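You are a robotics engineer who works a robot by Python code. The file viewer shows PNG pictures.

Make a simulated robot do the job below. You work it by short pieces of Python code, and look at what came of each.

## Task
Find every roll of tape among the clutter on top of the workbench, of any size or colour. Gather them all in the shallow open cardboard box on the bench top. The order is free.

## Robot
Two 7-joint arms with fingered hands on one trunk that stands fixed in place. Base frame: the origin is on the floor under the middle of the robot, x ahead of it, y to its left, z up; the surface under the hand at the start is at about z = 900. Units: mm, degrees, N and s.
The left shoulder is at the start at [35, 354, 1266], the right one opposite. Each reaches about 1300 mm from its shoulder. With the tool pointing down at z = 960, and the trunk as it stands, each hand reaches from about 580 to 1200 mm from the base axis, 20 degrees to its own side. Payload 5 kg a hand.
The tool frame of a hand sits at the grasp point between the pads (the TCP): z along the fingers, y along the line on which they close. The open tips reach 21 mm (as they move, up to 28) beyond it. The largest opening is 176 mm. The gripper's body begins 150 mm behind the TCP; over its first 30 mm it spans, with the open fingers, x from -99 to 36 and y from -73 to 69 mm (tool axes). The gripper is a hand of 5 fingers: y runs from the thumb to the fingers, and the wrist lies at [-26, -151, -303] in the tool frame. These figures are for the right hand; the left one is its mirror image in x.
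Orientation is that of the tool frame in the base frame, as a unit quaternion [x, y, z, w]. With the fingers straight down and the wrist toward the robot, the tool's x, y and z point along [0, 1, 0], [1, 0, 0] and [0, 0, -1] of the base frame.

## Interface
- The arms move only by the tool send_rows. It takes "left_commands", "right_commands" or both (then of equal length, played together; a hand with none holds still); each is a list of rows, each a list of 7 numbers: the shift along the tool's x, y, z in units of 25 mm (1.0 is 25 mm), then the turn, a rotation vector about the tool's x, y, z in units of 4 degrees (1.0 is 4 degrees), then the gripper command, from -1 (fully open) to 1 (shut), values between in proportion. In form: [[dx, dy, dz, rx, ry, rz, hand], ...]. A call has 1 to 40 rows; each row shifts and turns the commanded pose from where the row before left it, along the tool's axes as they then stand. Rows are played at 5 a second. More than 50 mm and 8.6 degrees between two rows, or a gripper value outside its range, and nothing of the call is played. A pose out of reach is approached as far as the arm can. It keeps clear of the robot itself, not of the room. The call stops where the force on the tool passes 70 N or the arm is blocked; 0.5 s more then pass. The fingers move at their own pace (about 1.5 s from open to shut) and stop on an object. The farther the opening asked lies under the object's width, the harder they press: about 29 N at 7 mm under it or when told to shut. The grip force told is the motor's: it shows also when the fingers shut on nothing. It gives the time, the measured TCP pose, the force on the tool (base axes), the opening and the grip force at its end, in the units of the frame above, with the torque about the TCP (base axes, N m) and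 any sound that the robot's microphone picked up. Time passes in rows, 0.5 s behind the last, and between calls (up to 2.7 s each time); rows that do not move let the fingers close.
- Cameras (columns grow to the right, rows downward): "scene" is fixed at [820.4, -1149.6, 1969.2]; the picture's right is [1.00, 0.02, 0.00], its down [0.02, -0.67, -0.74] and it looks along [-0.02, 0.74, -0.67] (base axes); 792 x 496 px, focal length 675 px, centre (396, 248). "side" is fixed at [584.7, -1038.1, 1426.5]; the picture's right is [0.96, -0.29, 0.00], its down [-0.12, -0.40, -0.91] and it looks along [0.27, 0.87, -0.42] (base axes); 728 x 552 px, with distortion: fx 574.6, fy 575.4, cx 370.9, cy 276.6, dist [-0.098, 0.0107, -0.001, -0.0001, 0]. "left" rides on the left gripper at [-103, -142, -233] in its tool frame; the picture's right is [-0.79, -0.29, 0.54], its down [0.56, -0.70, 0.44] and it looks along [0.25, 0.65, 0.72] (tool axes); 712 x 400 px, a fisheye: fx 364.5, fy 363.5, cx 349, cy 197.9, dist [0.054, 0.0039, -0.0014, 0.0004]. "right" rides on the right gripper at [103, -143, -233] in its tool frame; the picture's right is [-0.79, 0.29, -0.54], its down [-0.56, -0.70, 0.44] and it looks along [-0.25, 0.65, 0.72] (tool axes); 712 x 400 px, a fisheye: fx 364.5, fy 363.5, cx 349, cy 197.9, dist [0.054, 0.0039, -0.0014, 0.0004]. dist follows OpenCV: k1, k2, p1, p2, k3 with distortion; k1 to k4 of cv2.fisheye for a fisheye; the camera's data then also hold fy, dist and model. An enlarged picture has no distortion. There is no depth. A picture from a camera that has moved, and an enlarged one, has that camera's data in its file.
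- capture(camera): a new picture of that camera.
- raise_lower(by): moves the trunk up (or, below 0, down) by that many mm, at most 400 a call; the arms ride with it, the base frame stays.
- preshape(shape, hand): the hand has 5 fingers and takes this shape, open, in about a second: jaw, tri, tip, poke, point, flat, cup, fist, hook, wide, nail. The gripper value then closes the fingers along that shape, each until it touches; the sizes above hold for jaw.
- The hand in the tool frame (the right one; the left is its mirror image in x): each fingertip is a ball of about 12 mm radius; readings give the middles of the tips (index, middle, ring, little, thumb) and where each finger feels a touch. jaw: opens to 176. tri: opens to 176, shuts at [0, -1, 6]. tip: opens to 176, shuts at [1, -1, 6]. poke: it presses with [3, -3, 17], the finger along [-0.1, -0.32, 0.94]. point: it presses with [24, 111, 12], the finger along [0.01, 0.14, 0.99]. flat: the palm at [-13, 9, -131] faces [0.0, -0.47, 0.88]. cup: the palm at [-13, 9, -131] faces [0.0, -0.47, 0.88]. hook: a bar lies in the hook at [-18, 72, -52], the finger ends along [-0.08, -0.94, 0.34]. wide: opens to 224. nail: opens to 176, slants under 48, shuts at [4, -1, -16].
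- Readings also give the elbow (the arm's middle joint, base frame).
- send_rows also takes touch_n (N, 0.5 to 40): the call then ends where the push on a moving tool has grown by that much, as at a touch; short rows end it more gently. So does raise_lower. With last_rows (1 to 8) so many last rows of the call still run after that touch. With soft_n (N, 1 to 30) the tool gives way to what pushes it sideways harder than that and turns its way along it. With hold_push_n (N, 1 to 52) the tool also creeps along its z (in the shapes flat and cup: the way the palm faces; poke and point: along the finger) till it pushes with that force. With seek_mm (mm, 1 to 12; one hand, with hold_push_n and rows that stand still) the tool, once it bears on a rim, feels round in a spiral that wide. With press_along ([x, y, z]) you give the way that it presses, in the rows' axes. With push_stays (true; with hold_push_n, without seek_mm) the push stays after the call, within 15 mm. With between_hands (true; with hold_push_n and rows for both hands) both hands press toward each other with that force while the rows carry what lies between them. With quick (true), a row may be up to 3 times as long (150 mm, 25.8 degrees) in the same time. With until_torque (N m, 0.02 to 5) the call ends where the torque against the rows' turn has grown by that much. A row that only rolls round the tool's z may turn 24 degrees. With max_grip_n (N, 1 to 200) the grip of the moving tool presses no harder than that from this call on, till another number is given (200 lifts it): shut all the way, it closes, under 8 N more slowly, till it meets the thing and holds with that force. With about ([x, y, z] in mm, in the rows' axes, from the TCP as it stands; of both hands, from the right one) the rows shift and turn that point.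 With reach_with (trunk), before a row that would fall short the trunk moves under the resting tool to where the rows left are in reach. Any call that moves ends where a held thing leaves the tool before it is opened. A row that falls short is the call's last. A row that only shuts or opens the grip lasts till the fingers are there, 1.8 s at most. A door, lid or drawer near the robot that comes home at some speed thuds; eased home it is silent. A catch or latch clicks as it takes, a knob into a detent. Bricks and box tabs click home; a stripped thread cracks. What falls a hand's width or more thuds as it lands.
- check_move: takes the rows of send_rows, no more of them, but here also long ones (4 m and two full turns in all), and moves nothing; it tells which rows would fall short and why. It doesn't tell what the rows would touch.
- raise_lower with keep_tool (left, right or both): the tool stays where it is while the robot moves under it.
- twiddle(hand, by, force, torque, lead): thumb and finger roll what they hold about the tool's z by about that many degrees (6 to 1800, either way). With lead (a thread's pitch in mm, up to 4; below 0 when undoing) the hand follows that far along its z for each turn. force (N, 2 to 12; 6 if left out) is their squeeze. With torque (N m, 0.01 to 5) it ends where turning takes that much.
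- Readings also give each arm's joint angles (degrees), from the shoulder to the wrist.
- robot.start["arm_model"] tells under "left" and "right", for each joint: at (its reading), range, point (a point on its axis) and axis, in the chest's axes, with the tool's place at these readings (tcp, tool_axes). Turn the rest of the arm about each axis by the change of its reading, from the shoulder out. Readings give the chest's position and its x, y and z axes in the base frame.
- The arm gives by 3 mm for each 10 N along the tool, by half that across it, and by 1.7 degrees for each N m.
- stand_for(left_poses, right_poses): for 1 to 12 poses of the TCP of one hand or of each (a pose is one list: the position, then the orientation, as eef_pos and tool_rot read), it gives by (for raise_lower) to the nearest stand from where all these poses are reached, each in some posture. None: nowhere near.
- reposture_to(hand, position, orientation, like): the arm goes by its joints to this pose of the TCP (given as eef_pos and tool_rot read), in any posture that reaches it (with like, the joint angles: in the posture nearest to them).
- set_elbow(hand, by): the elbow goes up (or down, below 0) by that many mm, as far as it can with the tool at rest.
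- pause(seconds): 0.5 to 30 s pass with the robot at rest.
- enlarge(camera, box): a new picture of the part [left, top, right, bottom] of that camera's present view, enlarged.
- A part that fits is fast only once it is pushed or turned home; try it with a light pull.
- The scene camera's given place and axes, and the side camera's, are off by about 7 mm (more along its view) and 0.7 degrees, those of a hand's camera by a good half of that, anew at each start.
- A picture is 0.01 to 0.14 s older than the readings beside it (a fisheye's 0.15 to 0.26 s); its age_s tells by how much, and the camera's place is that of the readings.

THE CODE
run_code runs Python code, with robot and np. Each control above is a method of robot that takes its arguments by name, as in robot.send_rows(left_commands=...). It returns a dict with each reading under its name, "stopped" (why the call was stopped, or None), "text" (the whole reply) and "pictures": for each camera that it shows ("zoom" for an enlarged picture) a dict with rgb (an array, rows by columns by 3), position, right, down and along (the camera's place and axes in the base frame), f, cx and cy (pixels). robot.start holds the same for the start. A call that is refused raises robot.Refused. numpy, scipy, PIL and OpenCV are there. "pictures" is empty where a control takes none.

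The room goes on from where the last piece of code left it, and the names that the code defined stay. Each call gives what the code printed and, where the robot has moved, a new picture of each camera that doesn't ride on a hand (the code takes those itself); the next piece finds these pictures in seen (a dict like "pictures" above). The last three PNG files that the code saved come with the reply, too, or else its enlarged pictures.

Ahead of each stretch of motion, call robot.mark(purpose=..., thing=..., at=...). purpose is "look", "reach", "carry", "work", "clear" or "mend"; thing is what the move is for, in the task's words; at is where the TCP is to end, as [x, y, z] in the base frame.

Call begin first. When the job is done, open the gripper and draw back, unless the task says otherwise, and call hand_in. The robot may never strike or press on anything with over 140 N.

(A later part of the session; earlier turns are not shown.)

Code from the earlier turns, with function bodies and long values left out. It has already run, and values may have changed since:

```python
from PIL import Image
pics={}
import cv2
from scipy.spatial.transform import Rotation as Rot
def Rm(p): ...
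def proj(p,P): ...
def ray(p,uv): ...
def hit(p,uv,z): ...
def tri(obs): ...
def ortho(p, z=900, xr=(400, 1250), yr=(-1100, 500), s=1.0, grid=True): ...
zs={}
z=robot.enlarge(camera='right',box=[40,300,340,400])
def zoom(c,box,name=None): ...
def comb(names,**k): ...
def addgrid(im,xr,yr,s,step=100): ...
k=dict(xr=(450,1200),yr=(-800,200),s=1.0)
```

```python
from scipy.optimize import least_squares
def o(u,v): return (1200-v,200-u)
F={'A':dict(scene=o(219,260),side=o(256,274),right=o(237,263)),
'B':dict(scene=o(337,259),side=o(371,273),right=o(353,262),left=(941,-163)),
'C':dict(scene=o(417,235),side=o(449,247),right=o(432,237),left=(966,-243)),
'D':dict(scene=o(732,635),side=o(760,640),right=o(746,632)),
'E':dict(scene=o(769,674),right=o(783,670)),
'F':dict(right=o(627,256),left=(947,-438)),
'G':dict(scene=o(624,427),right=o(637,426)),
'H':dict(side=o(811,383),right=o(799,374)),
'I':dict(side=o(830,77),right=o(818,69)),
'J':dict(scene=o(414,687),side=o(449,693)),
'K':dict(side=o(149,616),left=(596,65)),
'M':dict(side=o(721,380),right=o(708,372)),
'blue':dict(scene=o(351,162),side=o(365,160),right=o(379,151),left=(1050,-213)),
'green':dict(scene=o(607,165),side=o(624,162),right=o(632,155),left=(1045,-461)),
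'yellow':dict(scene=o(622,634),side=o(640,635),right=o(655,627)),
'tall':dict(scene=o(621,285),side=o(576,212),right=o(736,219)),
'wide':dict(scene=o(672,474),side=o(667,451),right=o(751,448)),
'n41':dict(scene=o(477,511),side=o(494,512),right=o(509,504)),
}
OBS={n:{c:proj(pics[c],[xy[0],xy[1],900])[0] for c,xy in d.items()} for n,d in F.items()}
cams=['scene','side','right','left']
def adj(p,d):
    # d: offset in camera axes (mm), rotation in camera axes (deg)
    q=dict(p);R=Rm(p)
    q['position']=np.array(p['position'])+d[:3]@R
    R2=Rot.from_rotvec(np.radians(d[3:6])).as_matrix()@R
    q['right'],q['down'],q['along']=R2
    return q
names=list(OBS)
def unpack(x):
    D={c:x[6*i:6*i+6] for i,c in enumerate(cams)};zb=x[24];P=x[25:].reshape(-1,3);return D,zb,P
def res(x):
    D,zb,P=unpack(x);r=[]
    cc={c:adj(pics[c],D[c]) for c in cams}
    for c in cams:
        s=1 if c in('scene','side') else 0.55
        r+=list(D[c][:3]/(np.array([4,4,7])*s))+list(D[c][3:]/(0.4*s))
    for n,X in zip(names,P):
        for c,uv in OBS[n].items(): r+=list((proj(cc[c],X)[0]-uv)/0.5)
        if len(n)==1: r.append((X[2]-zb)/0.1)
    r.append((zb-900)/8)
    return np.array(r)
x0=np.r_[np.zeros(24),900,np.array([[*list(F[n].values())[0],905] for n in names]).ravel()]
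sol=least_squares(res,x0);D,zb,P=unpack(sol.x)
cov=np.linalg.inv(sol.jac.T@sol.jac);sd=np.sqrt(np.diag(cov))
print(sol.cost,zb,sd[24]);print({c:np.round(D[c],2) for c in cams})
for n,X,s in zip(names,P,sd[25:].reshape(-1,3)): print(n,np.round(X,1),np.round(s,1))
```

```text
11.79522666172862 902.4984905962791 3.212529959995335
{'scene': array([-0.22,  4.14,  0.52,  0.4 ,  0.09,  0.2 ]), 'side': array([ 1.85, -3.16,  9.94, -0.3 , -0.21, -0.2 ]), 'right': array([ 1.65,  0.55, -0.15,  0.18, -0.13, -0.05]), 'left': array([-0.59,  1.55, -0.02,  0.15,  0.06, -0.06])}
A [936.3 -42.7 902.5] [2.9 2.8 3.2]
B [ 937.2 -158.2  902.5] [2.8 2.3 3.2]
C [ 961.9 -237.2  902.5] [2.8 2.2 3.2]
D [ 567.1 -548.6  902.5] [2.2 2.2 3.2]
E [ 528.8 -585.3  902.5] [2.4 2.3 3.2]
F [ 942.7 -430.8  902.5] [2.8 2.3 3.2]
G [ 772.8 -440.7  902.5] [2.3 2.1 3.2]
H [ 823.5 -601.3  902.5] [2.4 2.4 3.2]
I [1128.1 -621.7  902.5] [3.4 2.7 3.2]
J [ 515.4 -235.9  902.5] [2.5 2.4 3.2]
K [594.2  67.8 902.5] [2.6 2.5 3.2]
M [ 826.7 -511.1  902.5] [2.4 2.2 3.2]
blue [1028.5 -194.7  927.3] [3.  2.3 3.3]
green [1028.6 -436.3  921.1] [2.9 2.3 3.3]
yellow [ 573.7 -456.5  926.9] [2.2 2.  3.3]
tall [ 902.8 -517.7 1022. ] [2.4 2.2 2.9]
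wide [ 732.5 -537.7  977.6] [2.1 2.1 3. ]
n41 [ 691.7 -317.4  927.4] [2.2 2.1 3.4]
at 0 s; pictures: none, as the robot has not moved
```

```python
C={c:adj(pics[c],D[c]) for c in cams}
print('box x+ y-',tri([(C['scene'],(556,199)),(C['left'],(879/2,187/2))]))
print('box x+ y+',tri([(C['scene'],(506,126)),(C['left'],(653/2,428/2)),(C['side'],(389,182))]))
print('box x- y-',tri([(C['left'],(1354/2,474/2)),(C['side'],(274,258))]))
print('box x- y+',tri([(C['scene'],(329,151)),(C['side'],(217,212))]))
p=zoom('left',[340,300,620,400],'l3');Image.fromarray(p['rgb']).save('z.png')
from scipy.interpolate import CubicSpline, PchipInterpolator
from scipy.spatial.transform import Slerp
R0=Rot.from_matrix(np.array([[0,1,0],[1,0,0],[0,0,-1]],float).T)
def ori(yaw,pitch=0,roll=0):
    return Rot.from_euler('z',yaw,degrees=True)*R0*Rot.from_euler('xy',[pitch,roll],degrees=True)
S=dict(robot.start)
def upd(r):
    for k_,v in r.items():
        if k_ not in('pictures',): S[k_]=v
    return r
def pose(h): return np.array(S[h+'_eef_pos'],float),Rot.from_quat(S[h+'_tool_rot'])
G={'left':-1.0,'right':-1.0}
def plan(h,wps,vmax=40,wmax=6.5,n=None,ease=3,start=None):
    """wps: list of (pos,Rot,grip); a flowing path through them"""
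    p0,r0=pose(h) if start is None else start
    Ps=np.array([p0]+[w[0] for w in wps],float);Rs=Rot.from_quat([r0.as_quat()]+[w[1].as_quat() for w in wps]);gs=[G[h]]+[w[2] for w in wps]
    seg=[max(np.linalg.norm(Ps[i+1]-Ps[i])/vmax,np.degrees((Rs[i].inv()*Rs[i+1]).magnitude())/wmax,1e-3) for i in range(len(wps))]
    T=np.r_[0,np.cumsum(seg)]
    sp=PchipInterpolator(T,Ps);sl=Slerp(T,Rs)
    tt=np.linspace(0,T[-1],400);pp=sp(tt);rr=sl(tt)
    c=np.maximum(np.linalg.norm(np.diff(pp,axis=0),axis=1)/vmax,np.degrees((rr[:-1].inv()*rr[1:]).magnitude())/wmax)
    c=np.r_[0,np.cumsum(c+1e-9)]
    if n is None: n=int(np.ceil(c[-1]))+ease
    w=np.array([min(1,(i+1)/(ease+0.5),(n-i)/(ease+0.5)) for i in range(n)]) if ease else np.ones(n)
    u=np.cumsum(w)/w.sum()*c[-1];ts=np.clip(np.interp(u,c,tt),0,T[-1])
    rows=[];p,r=p0,r0;tr=[]
    for t in ts:
        q=sp(t);s=sl(t)
        rows.append([*(r.inv().apply(q-p)/25),*(np.degrees((r.inv()*s).as_rotvec())/4),float(np.interp(t,T,gs))])
        p,r=q,s;tr.append(q)
    return [[float(x) for x in row] for row in rows],np.array(tr)
def show(r,h='right'):
    print('stopped',r.get('stopped'))
    for k_ in ['eef_pos','tool_rot','ft_force','moment','grip_width','grasp_force','fingertips','joint angles','elbow']: print(k_,r.get(h+'_'+k_))
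    for k_,v in r.items():
        if 'touch' in k_ or 'sound' in k_ or 'feel' in k_: print(k_,v)
for tgt,yw in [((530,-760,1200),-45),((550,-740,1220),-50),((560,-700,1200),-55)]:
    rows,tr=plan('right',[(tgt,ori(yw),-1)])
    print(tgt,len(rows),robot.check_move(right_commands=rows)['text'])
rows,tr=plan('left',[((740,430,1250),ori(10),-1)])
print(len(rows),robot.check_move(left_commands=rows)['text'])
```

```text
box x+ y- (array([1144.23592074,   33.62514234, 1032.49359426]), [array([-0.6,  0.6]), array([-0.8, -0.6])])
box x+ y+ (array([1061.67554372,  330.50897284, 1031.30339157]), [array([-0.4,  0.8]), array([-1. , -0.6]), array([-0.2, -0.1])])
box x- y- (array([ 703.27325534,  -88.96865998, 1033.55154344]), [array([-0.1, -0.2]), array([-0.2,  0. ])])
box x- y+ (array([ 623.12223946,  205.77319066, 1034.23714232]), [array([-0.1, -0.1]), array([0.1, 0. ])])
(530, -760, 1200) 11 every row is in reach
right fingertips at the last pose, as now bent (base frame): [[607.0, -823.0, 1196.0], [586.0, -844.0, 1195.0], [566.0, -865.0, 1202.0], [545.0, -882.0, 1234.0], [457.0, -689.0, 1197.0]]
(550, -740, 1220) 11 every row is in reach
right fingertips at the last pose, as now bent (base frame): [[622.0, -809.0, 1216.0], [599.0, -828.0, 1215.0], [577.0, -848.0, 1222.0], [555.0, -863.0, 1254.0], [484.0, -663.0, 1217.0]]
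(560, -700, 1200) 12 every row is in reach
right fingertips at the last pose, as now bent (base frame): [[625.0, -775.0, 1196.0], [601.0, -793.0, 1195.0], [577.0, -810.0, 1202.0], [553.0, -823.0, 1234.0], [500.0, -617.0, 1197.0]]
9 every row is in reach
left fingertips at the last pose, as now bent (base frame): [[838.0, 437.0, 1245.0], [833.0, 467.0, 1244.0], [828.0, 495.0, 1251.0], [821.0, 522.0, 1283.0], [638.0, 413.0, 1246.0]]
at 0 s; pictures: scene, side, z.png
```

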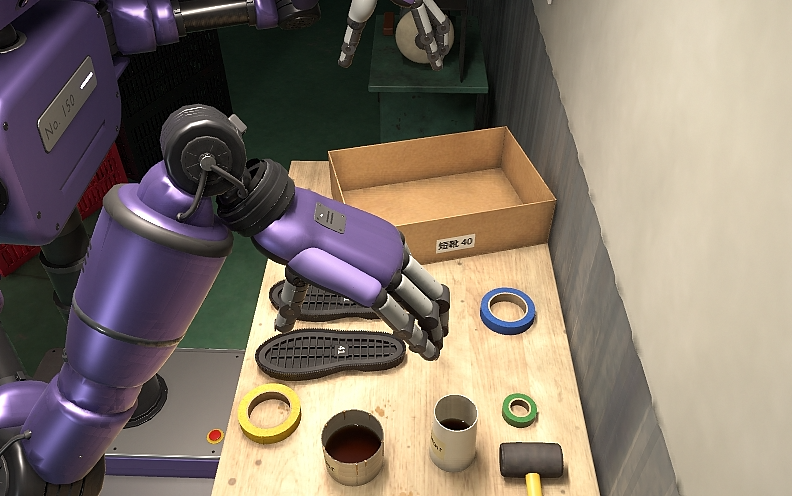

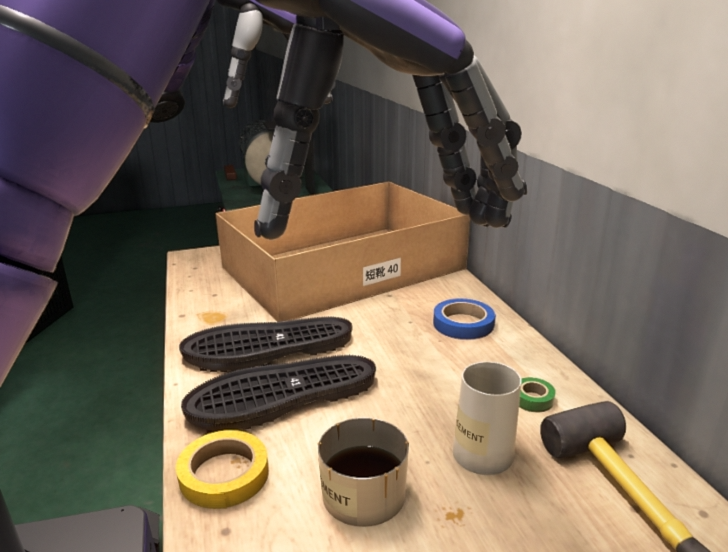

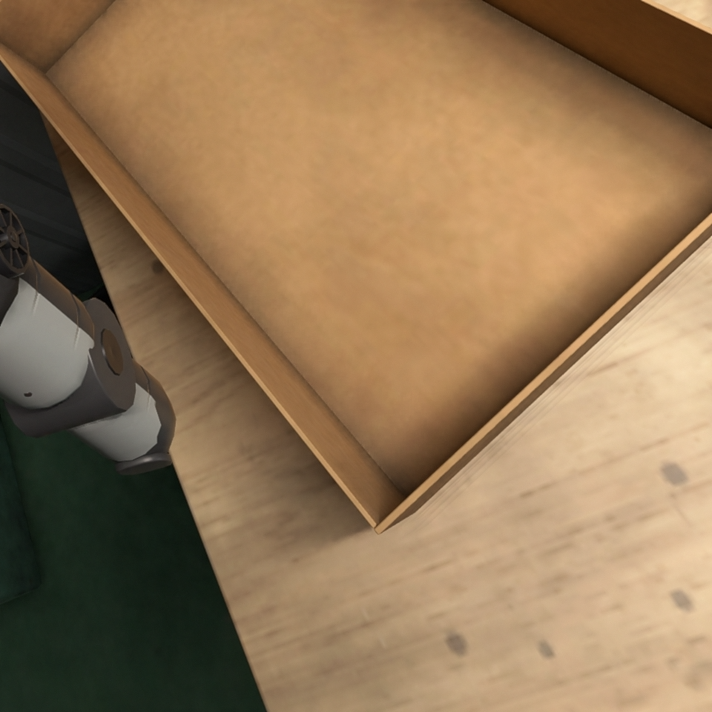

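```python
robot.mark(purpose='look',thing='rolls of tape among the clutter at the right end of the workbench',at=[550,-740,1220])
rr,_=plan('right',[((550,-740,1220),ori(-50),-1)],n=12)
ll,_=plan('left',[((750,430,1265),ori(5),-1)],n=12)
r=upd(robot.send_rows(right_commands=rr,left_commands=ll));show(r);show(r,'left')
for c in['right','left']:
    pics[c+'2']=robot.capture(camera=c)['pictures'][c]
Image.fromarray(pics['right2']['rgb']).resize((1424,800),Image.LANCZOS).save('right.png')
Image.fromarray(pics['left2']['rgb']).resize((1424,800),Image.LANCZOS).save('left.png')
Image.fromarray(ortho(pics['right2'],yr=(-1300,-100))).save('o_right.png')
```

```text
stopped None
eef_pos [547.6, -739.4, 1220.8]
tool_rot [0.939, 0.345, -0.001, 0.004]
ft_force [0.4, -0.1, -0.1]
moment [0.04, 0.01, -0.01]
grip_width 175.7
grasp_force 0.0
fingertips [[11.6, 100.1, 6.6], [-19.4, 99.9, 7.1], [-47.8, 100.3, 0.9], [-74.6, 97.7, -31.9], [-0.4, -101.4, 3.1]]
joint angles [77.6, 87.9, -37.6, 120.6, 68.6, -112.6, 68.4]
elbow [82.9, -852.0, 1279.9]
stopped None
eef_pos [746.2, 430.6, 1266.4]
tool_rot [0.676, 0.737, 0.003, 0.002]
ft_force [-1.0, -1.3, 0.1]
moment [-0.01, -0.02, -0.01]
grip_width 175.5
grasp_force 0.2
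fingertips [[-11.3, 100.0, 5.9], [18.8, 99.9, 6.6], [47.6, 101.2, 0.3], [74.6, 98.3, -31.7], [0.3, -101.4, 4.5]]
joint angles [98.0, 54.7, -56.2, 107.4, 71.5, -102.6, 49.1]
elbow [347.2, 742.4, 1308.9]
at 4 s; pictures: scene, side, right.png, left.png, o_right.png
```

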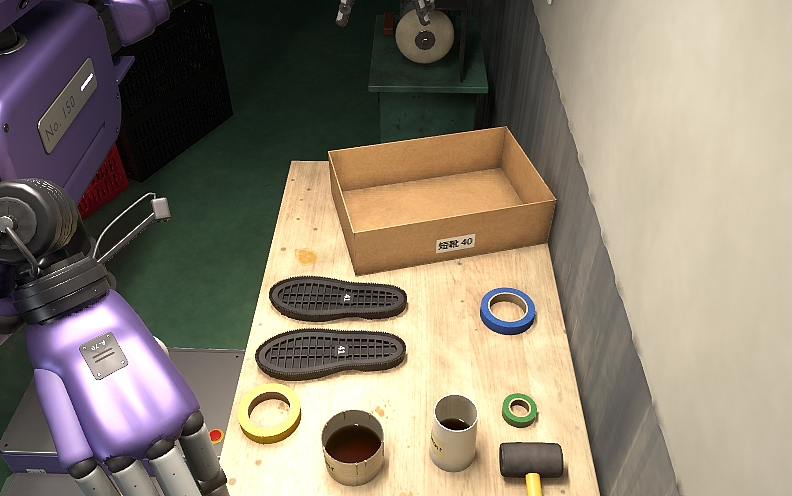

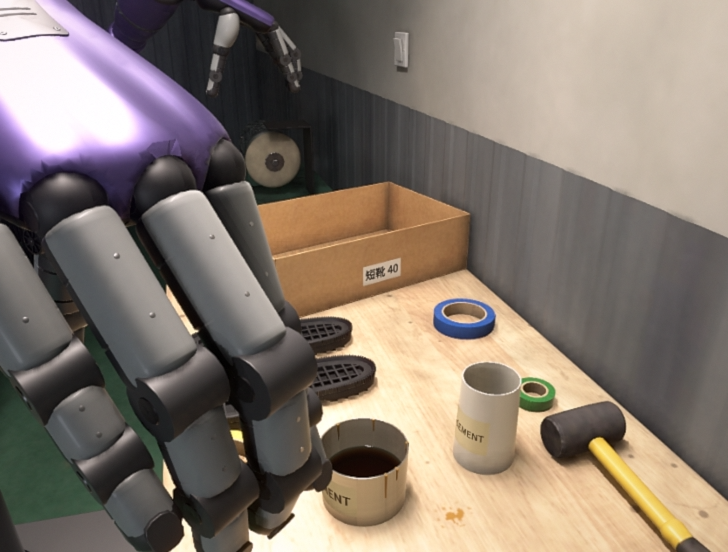

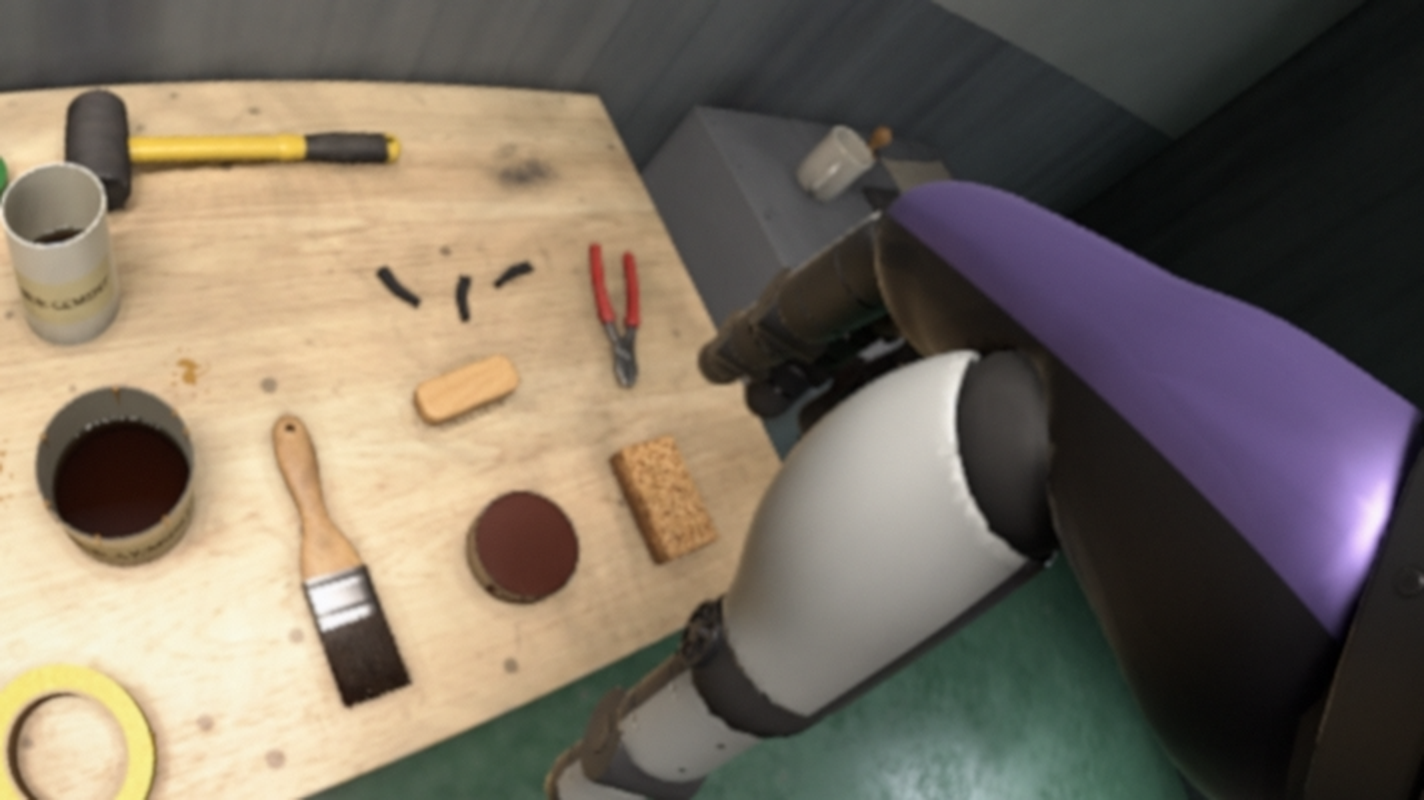

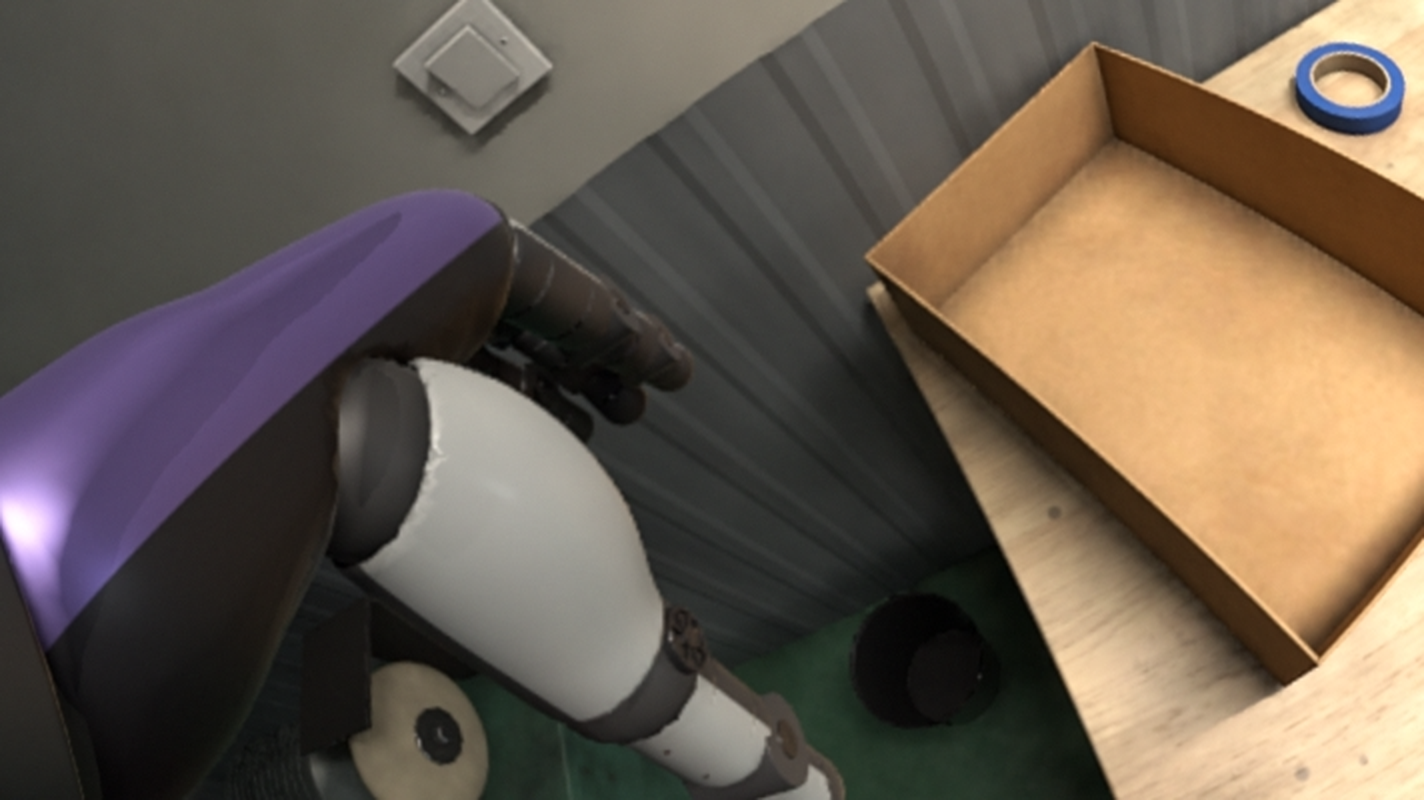

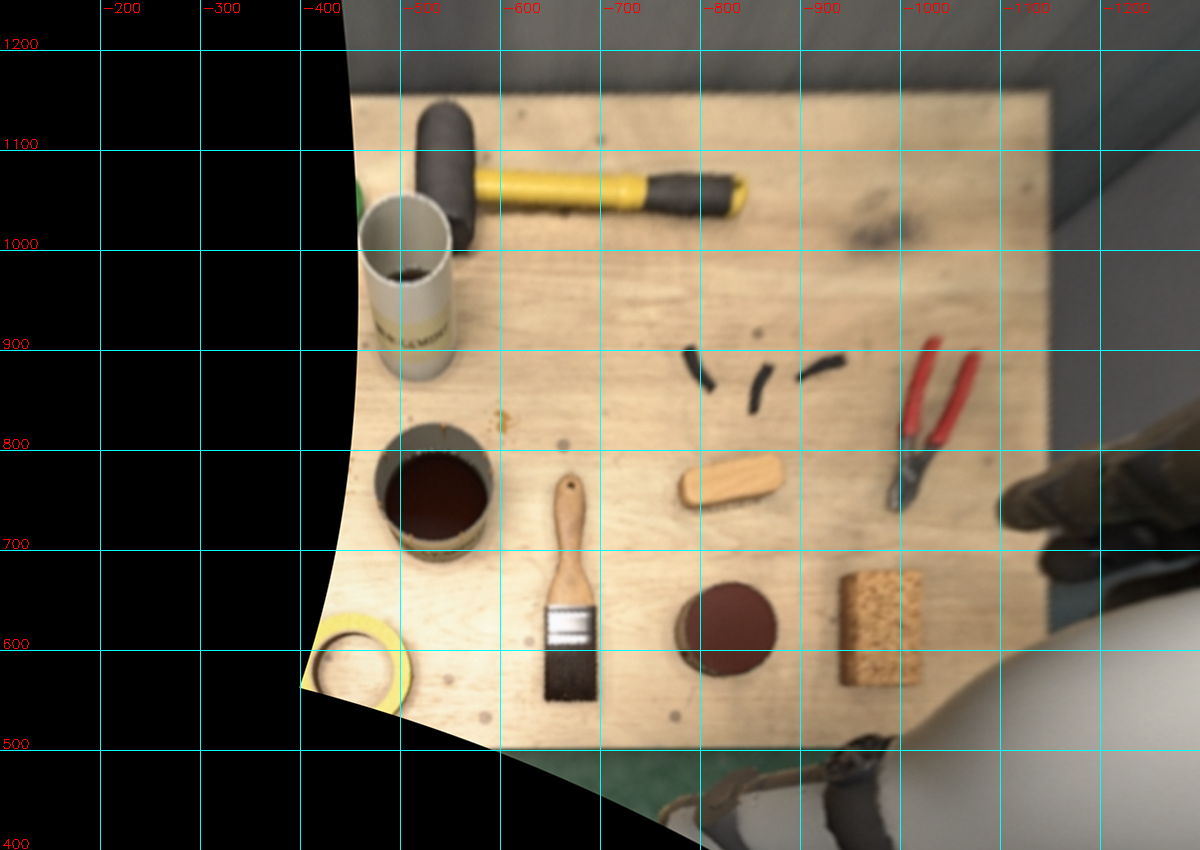

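```python
p=zoom('right',[220,230,310,320],'t1');Image.fromarray(p['rgb']).save('z1.png')
p=zoom('right',[170,40,420,290],'t2');Image.fromarray(p['rgb']).save('z2.png')
p=zoom('right',[0,180,220,400],'t3');Image.fromarray(p['rgb']).save('z3.png')
```

```text
at 4 s; pictures: z1.png, z2.png, z3.png
```

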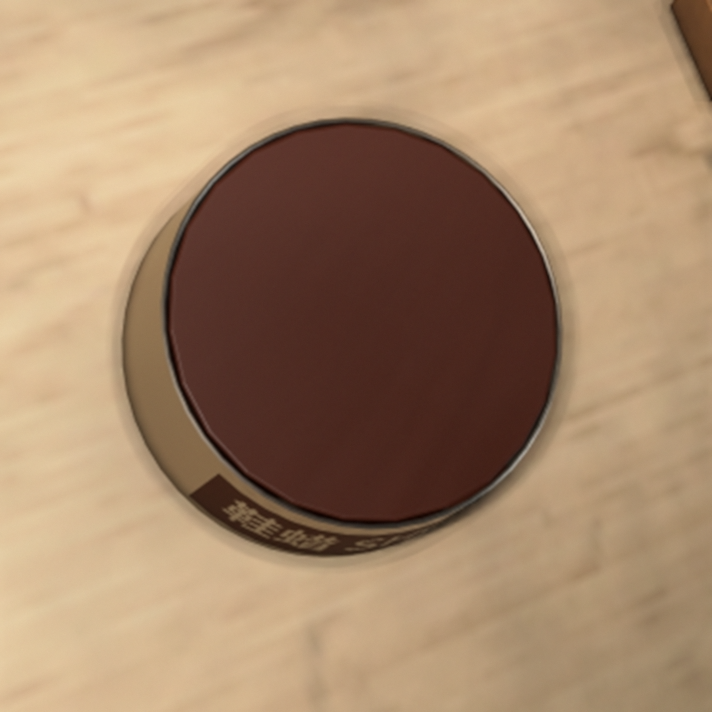

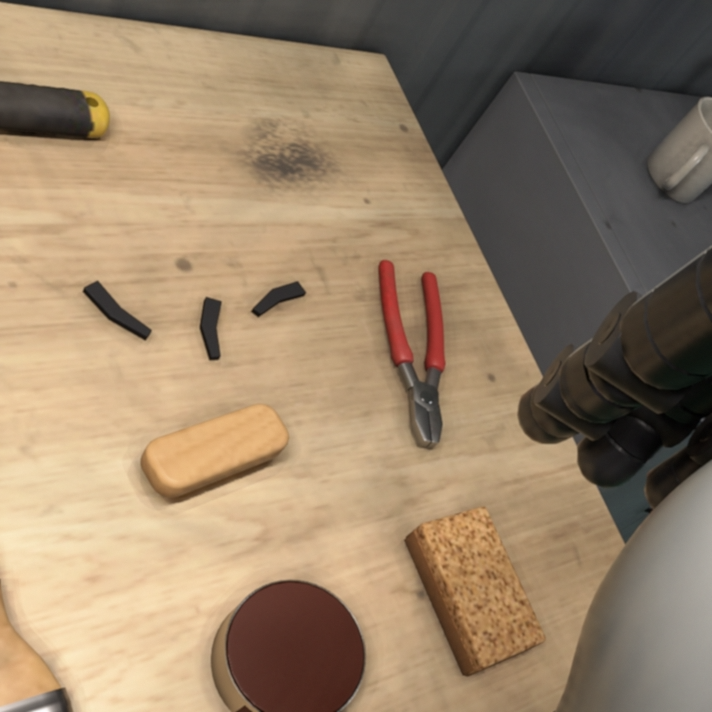

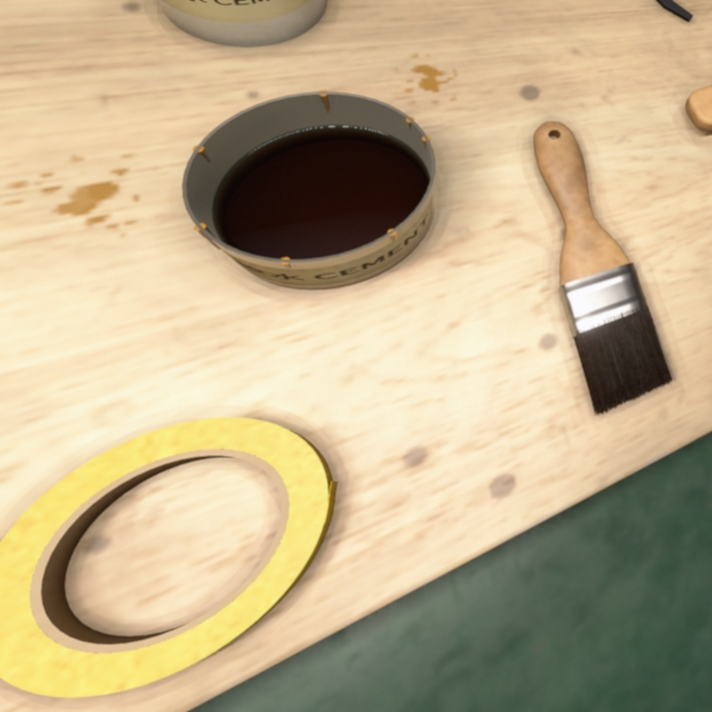

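```python
p=pics['right2'];tp,tr_=pose('right')
camT=tr_.inv().apply(np.array(p['position'])-tp);camR=tr_.inv().apply(Rm(p))
def vcam(pos,rot):
    q=dict(p);q['position']=np.array(pos)+rot.apply(camT);q['right'],q['down'],q['along']=rot.apply(camR);return q
corner=np.array([[500,-1010,902],[610,-1145,902],[500,-1145,902],[535,-1110,912]])
im=np.ascontiguousarray(pics['right2']['rgb'].copy());im=cv2.copyMakeBorder(im,0,60,0,0,cv2.BORDER_CONSTANT)
for i,(pos,yw) in enumerate([((574,-470,1100),-30),((574,-500,1100),-30),((570,-520,1110),-35),((574,-470,1050),-25),((570,-560,1130),-35)]):
    uv=proj(vcam(pos,ori(yw)),corner);print(pos,yw,np.round(uv).tolist())
    cv2.polylines(im,[uv[:3].astype(np.int32)],True,[(255,0,0),(0,255,0),(0,0,255),(255,255,0),(255,0,255)][i],1)
Image.fromarray(im).resize((1424,920)).save('z1.png')
# roll sizes from the sharp views, with refined cameras
def zc(name,c): return adj(zs[name],D[c])
tiles=[]
for nm,c,cen,zt in [('r3','right',(573.7,-456.5),926.9),('s1','scene',(573.7,-456.5),926.9),('r2','right',(1028.5,-194.7),927.3),('s2','scene',(1028.5,-194.7),927.3),('r2','right',(1028.6,-436.3),921.1),('s2','scene',(1028.6,-436.3),921.1)]:
    im=ortho(zc(nm,c),z=zt,xr=(cen[0]-80,cen[0]+80),yr=(cen[1]-80,cen[1]+80),s=0.4,grid=False)[:400,:400].copy()
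    for rad in ([55,38] if zt>925 else [30,16]): cv2.circle(im,(200,200),int(rad/0.4),(255,0,0),1)
    tiles.append(im)
Image.fromarray(np.vstack([np.hstack(tiles[0::2]),np.hstack(tiles[1::2])])).save('z2.png')
```

```text
(574, -470, 1100) -30 [[516.0, 333.0], [532.0, 281.0], [545.0, 325.0], [538.0, 311.0]]
(574, -500, 1100) -30 [[509.0, 335.0], [527.0, 282.0], [539.0, 327.0], [532.0, 313.0]]
(570, -520, 1110) -35 [[495.0, 315.0], [511.0, 260.0], [526.0, 304.0], [517.0, 291.0]]
(574, -470, 1050) -25 [[540.0, 351.0], [557.0, 299.0], [568.0, 345.0], [562.0, 330.0]]
(570, -560, 1130) -35 [[477.0, 321.0], [496.0, 265.0], [510.0, 310.0], [501.0, 296.0]]
at 4 s; pictures: z1.png, z2.png
```

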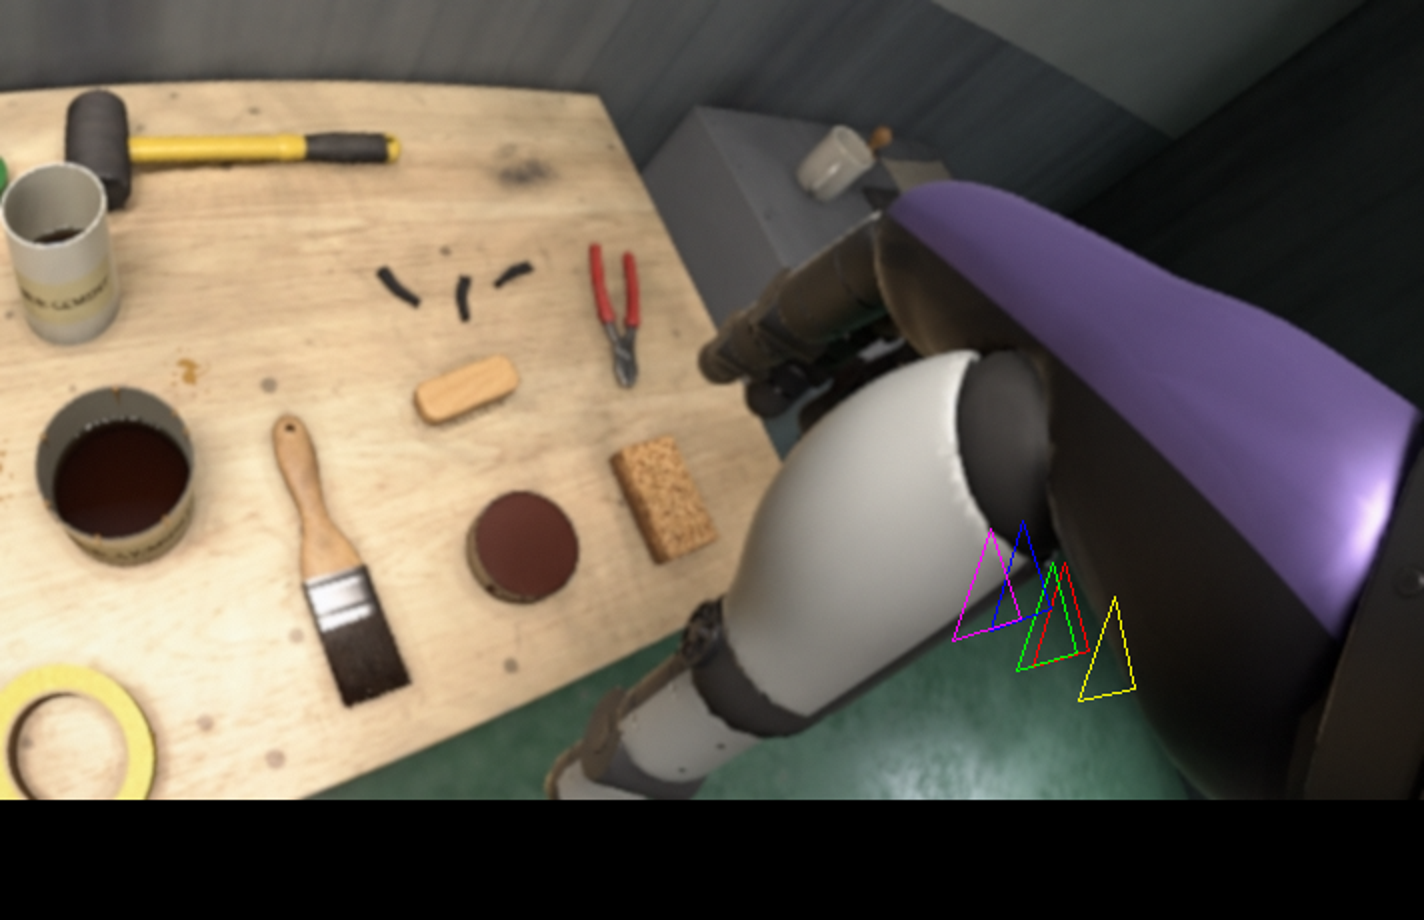

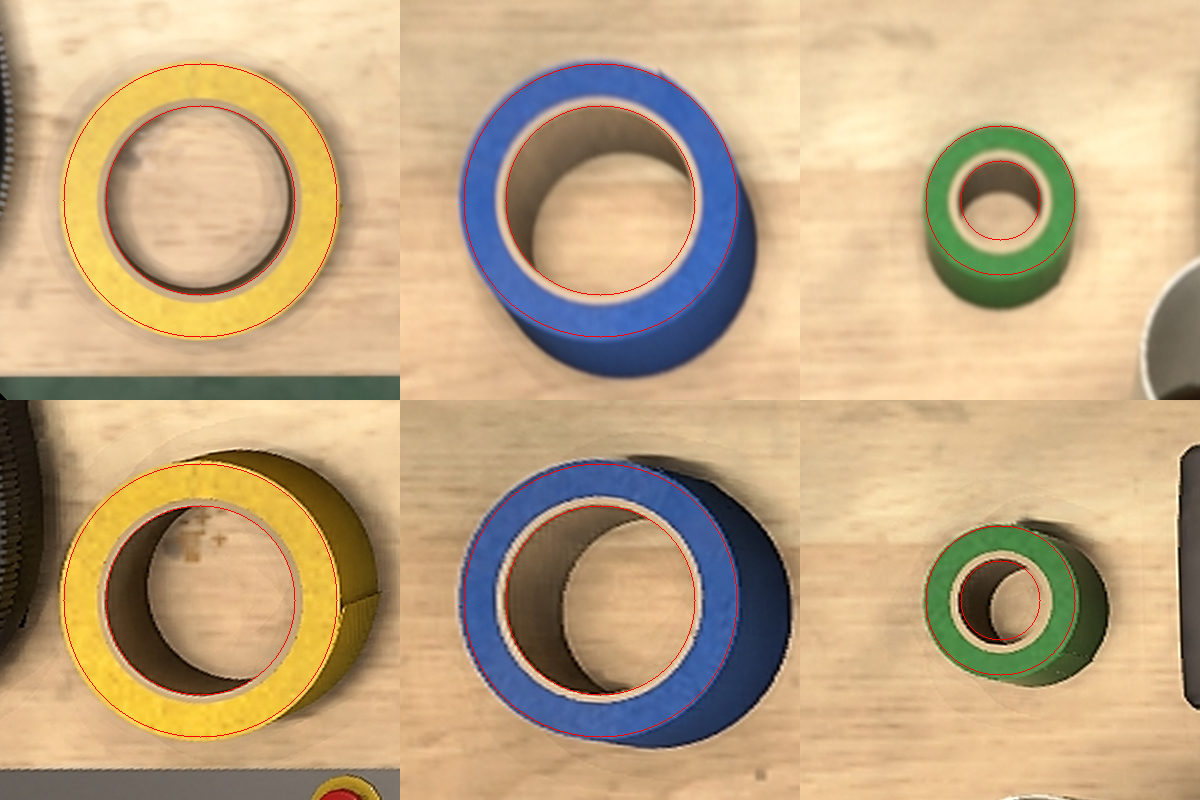

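```python
def gw(w): return 1-w/88
def tcp_for(c,yaw,z,off=(-3,0)):
    v=ori(yaw).apply([off[0],off[1],0]);return np.array([c[0]-v[0],c[1]-v[1],z])
YEL=np.array([573.7,-456.5]);BLU=np.array([1028.5,-194.7]);GRE=np.array([1028.8,-436.6])
tY=tcp_for(YEL,-48,927)
robot.mark(purpose='reach',thing='yellow roll of tape',at=tY.round().tolist())
r=upd(robot.preshape(shape='tri',hand='right'));show(r)
rows,tr=plan('right',[((tY[0]-5,tY[1]-45,1070),ori(-48),gw(140)),((tY[0],tY[1],985),ori(-48),gw(136))])
ck=robot.check_move(right_commands=rows)['text'];print(len(rows),ck)
if 'every row is in reach' in ck:
    r=upd(robot.send_rows(right_commands=rows));G['right']=rows[-1][-1];show(r)
    pics['right3']=robot.capture(camera='right')['pictures']['right']
    Image.fromarray(pics['right3']['rgb']).resize((1424,800),Image.LANCZOS).save('right.png')
```

```text
stopped None
eef_pos [547.8, -738.9, 1221.1]
tool_rot [0.939, 0.344, -0.002, 0.003]
ft_force [-0.3, 0.5, 0.9]
moment [-0.04, 0.05, -0.01]
grip_width 174.0
grasp_force 0.1
fingertips [[15.3, 97.9, 6.0], [-14.5, 99.9, 6.7], [-45.0, -11.4, -91.5], [-63.6, -15.8, -100.6], [-0.4, -101.4, 3.1]]
joint angles [77.6, 87.7, -37.6, 120.5, 68.5, -112.9, 68.5]
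elbow [83.4, -852.1, 1277.1]
13 every row is in reach
right fingertips at the last pose, as now bent (base frame): [[655.0, -518.0, 981.0], [633.0, -539.0, 979.0], [535.0, -475.0, 1078.0], [519.0, -486.0, 1088.0], [510.0, -379.0, 983.0]]
stopped None
eef_pos [578.0, -454.6, 985.3]
tool_rot [0.934, 0.357, 0.001, 0.001]
ft_force [0.1, 0.5, 0.3]
moment [0.02, 0.02, -0.01]
grip_width 135.7
grasp_force 0.0
fingertips [[15.0, 81.5, 7.6], [-14.8, 80.4, 7.2], [-44.3, -12.2, -97.2], [-63.4, -13.1, -108.8], [0.1, -81.9, 5.3]]
joint angles [88.1, 65.2, -79.1, 139.5, 58.6, -113.1, 113.6]
elbow [279.3, -791.2, 1250.0]
at 8 s; pictures: scene, side, right.png
```

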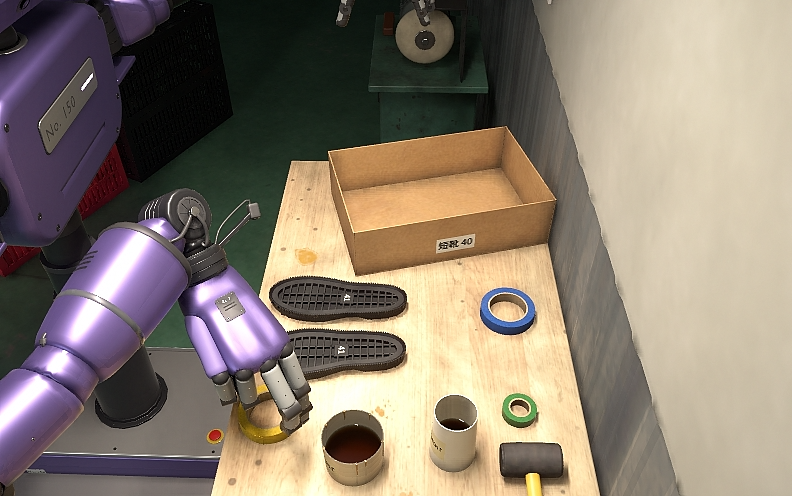

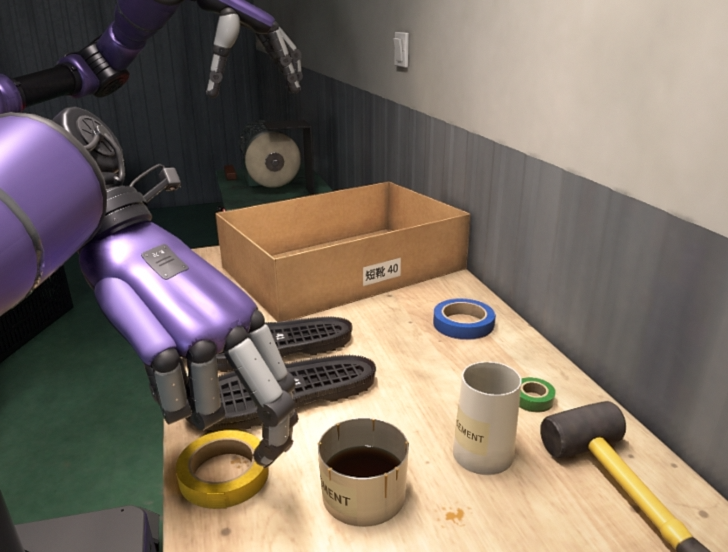

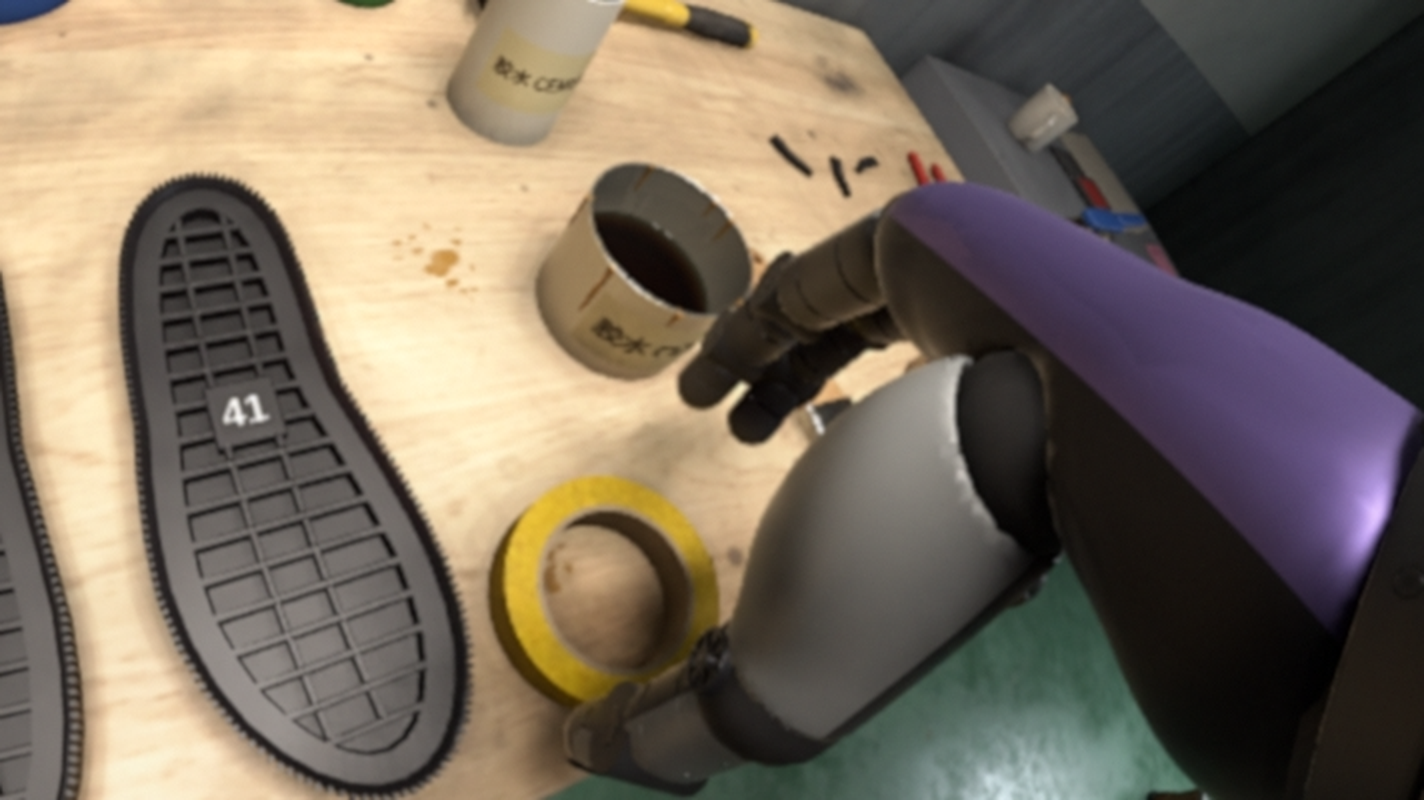

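```python
zoom('right',[170,100,470,400],'u1');zoom('right',[100,0,400,300],'u2')
k=dict(xr=(480,980),yr=(-700,-250),s=0.5)
def A(n): return adj(zs[n],D['right'])
a=ortho(A('u1'),z=zb,grid=False,**k);b=ortho(A('u2'),z=zb,grid=False,**k);m=a.sum(2)==0;a[m]=b[m]
for n,X in zip(names,P):
    if len(n)==1: cv2.circle(a,(int((-250-X[1])/.5),int((980-X[0])/.5)),14,(255,0,0),1)
Image.fromarray(a).save('z1.png')
def tile(p,cen,zt,rads,h=80,s=0.25):
    im=ortho(p,z=zt,xr=(cen[0]-h,cen[0]+h),yr=(cen[1]-h,cen[1]+h),s=s,grid=False).copy();c=int(h/s)
    for rad in rads: cv2.circle(im,(c,c),int(rad/s),(255,0,0),1)
    return im
Image.fromarray(tile(A('u1'),YEL,926.9,[55.5,38])).save('z2.png')
```

```text
at 8 s; pictures: z1.png, z2.png
```

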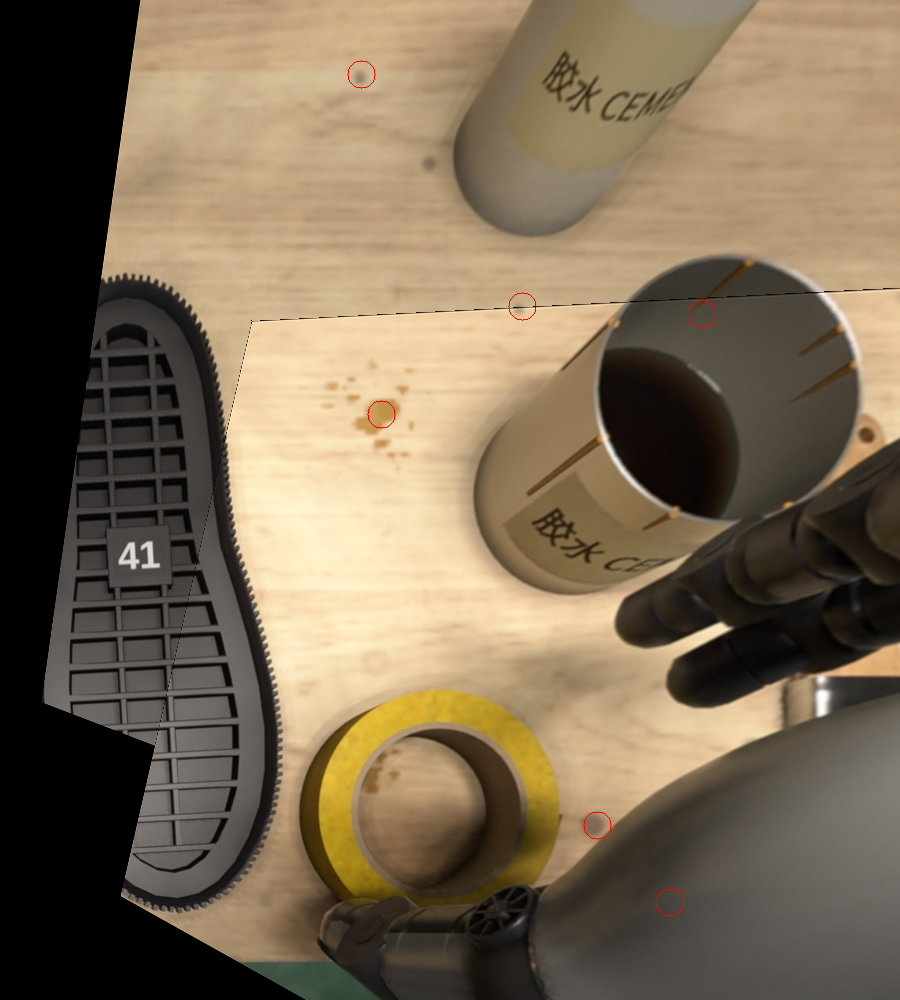

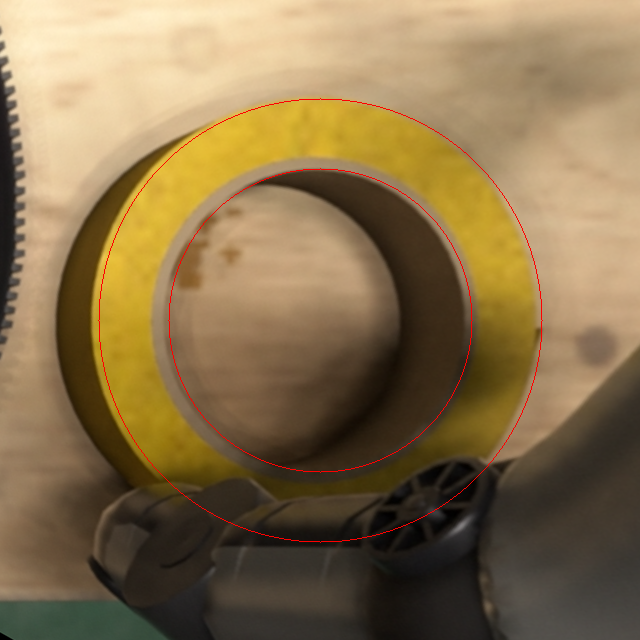

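```python
YEL=np.array([573.8,-455.4])
rows,tr=plan('right',[((YEL[0],YEL[1],925),ori(-48),gw(136))],vmax=16,ease=2)
r=upd(robot.send_rows(right_commands=rows));show(r)
if r['stopped'] is None and abs(r['right_ft_force'][2])<12:
    r=upd(robot.send_rows(right_commands=[[0,0,0,0,0,0,gw(95)]],max_grip_n=18));G['right']=gw(95);show(r);print(r['text'])
    pics['right4']=robot.capture(camera='right')['pictures']['right']
    Image.fromarray(pics['right4']['rgb']).resize((1424,800),Image.LANCZOS).save('right.png')
    Image.fromarray(zoom('side',[140,370,330,550])['rgb']).save('z1.png')
```

```text
stopped None
eef_pos [573.2, -456.0, 927.0]
tool_rot [0.934, 0.357, 0.002, -0.001]
ft_force [-0.3, 0.0, -0.9]
moment [0.01, -0.02, -0.01]
grip_width 135.7
grasp_force 0.1
fingertips [[15.0, 81.5, 7.6], [-14.8, 80.4, 7.2], [-44.3, -12.2, -97.2], [-63.4, -13.1, -108.8], [0.1, -81.9, 5.3]]
joint angles [82.3, 65.7, -82.7, 139.8, 51.2, -109.5, 115.7]
elbow [269.1, -792.7, 1226.1]
stopped None
eef_pos [573.3, -456.0, 926.7]
tool_rot [0.934, 0.357, 0.002, -0.002]
ft_force [-0.1, 0.0, -0.2]
moment [0.03, 0.02, 0.01]
grip_width 100.9
grasp_force 18.0
fingertips [[15.0, 63.0, 6.9], [-15.0, 63.9, 6.2], [-43.7, -12.1, -106.1], [-62.8, -12.5, -117.3], [0.5, -65.1, 4.9]]
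joint angles [82.3, 65.7, -82.7, 139.8, 51.3, -109.5, 115.7]
elbow [269.1, -792.7, 1226.1]
right_touch [[10.8, 54.9, 7.2], [-15.3, 53.9, 5.6], None, None, [0.9, -54.4, 4.7]]
t: 11.4
left_eef_pos: [747.3, 430.1, 1265.9]
left_tool_rot: [0.676, 0.737, 0.002, 0.001]
left_ft_force: [-0.3, 0.1, 0.5]
left_mean force: [-0.16, -0.22, -0.06]
left_moment: [-0.01, 0.01, -0.02]
left_grip_width: 175.5
left_grasp_force: 0.0
left_shape: jaw
left_fingertips: [[-11.3, 100.0, 5.9], [18.8, 99.9, 6.6], [47.6, 101.2, 0.3], [74.6, 98.3, -31.7], [0.3, -101.4, 4.5]]
left_joint angles: [98.1, 55.1, -57.1, 107.7, 71.7, -102.0, 49.3]
left_elbow: [344.4, 746.2, 1313.5]
right_eef_pos: [573.3, -456.0, 926.7]
right_tool_rot: [0.934, 0.357, 0.002, -0.002]
right_ft_force: [-0.1, 0.0, -0.2]
right_mean force: [-0.1, -0.09, 0.18]
right_moment: [0.03, 0.02, 0.01]
right_grip_width: 100.9
right_grasp_force: 18.0
right_shape: tri
right_fingertips: [[15.0, 63.0, 6.9], [-15.0, 63.9, 6.2], [-43.7, -12.1, -106.1], [-62.8, -12.5, -117.3], [0.5, -65.1, 4.9]]
right_touch: [[10.8, 54.9, 7.2], [-15.3, 53.9, 5.6], -, -, [0.9, -54.4, 4.7]]
right_joint angles: [82.3, 65.7, -82.7, 139.8, 51.3, -109.5, 115.7]
right_elbow: [269.1, -792.7, 1226.1]
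right joints allow a turn about the tool's z of: [50.0, -280.0]
trunk travel left (down, up): [-425.0, 376.0]
chest position: [32.6, -0.0, 1266.9]
chest axes: [[0.9974, 0.0001, -0.0721], [-0.0001, 1.0, 0.0001], [0.0721, 0.0, 0.9974]]
at 11 s; pictures: scene, side, right.png, z1.png
```

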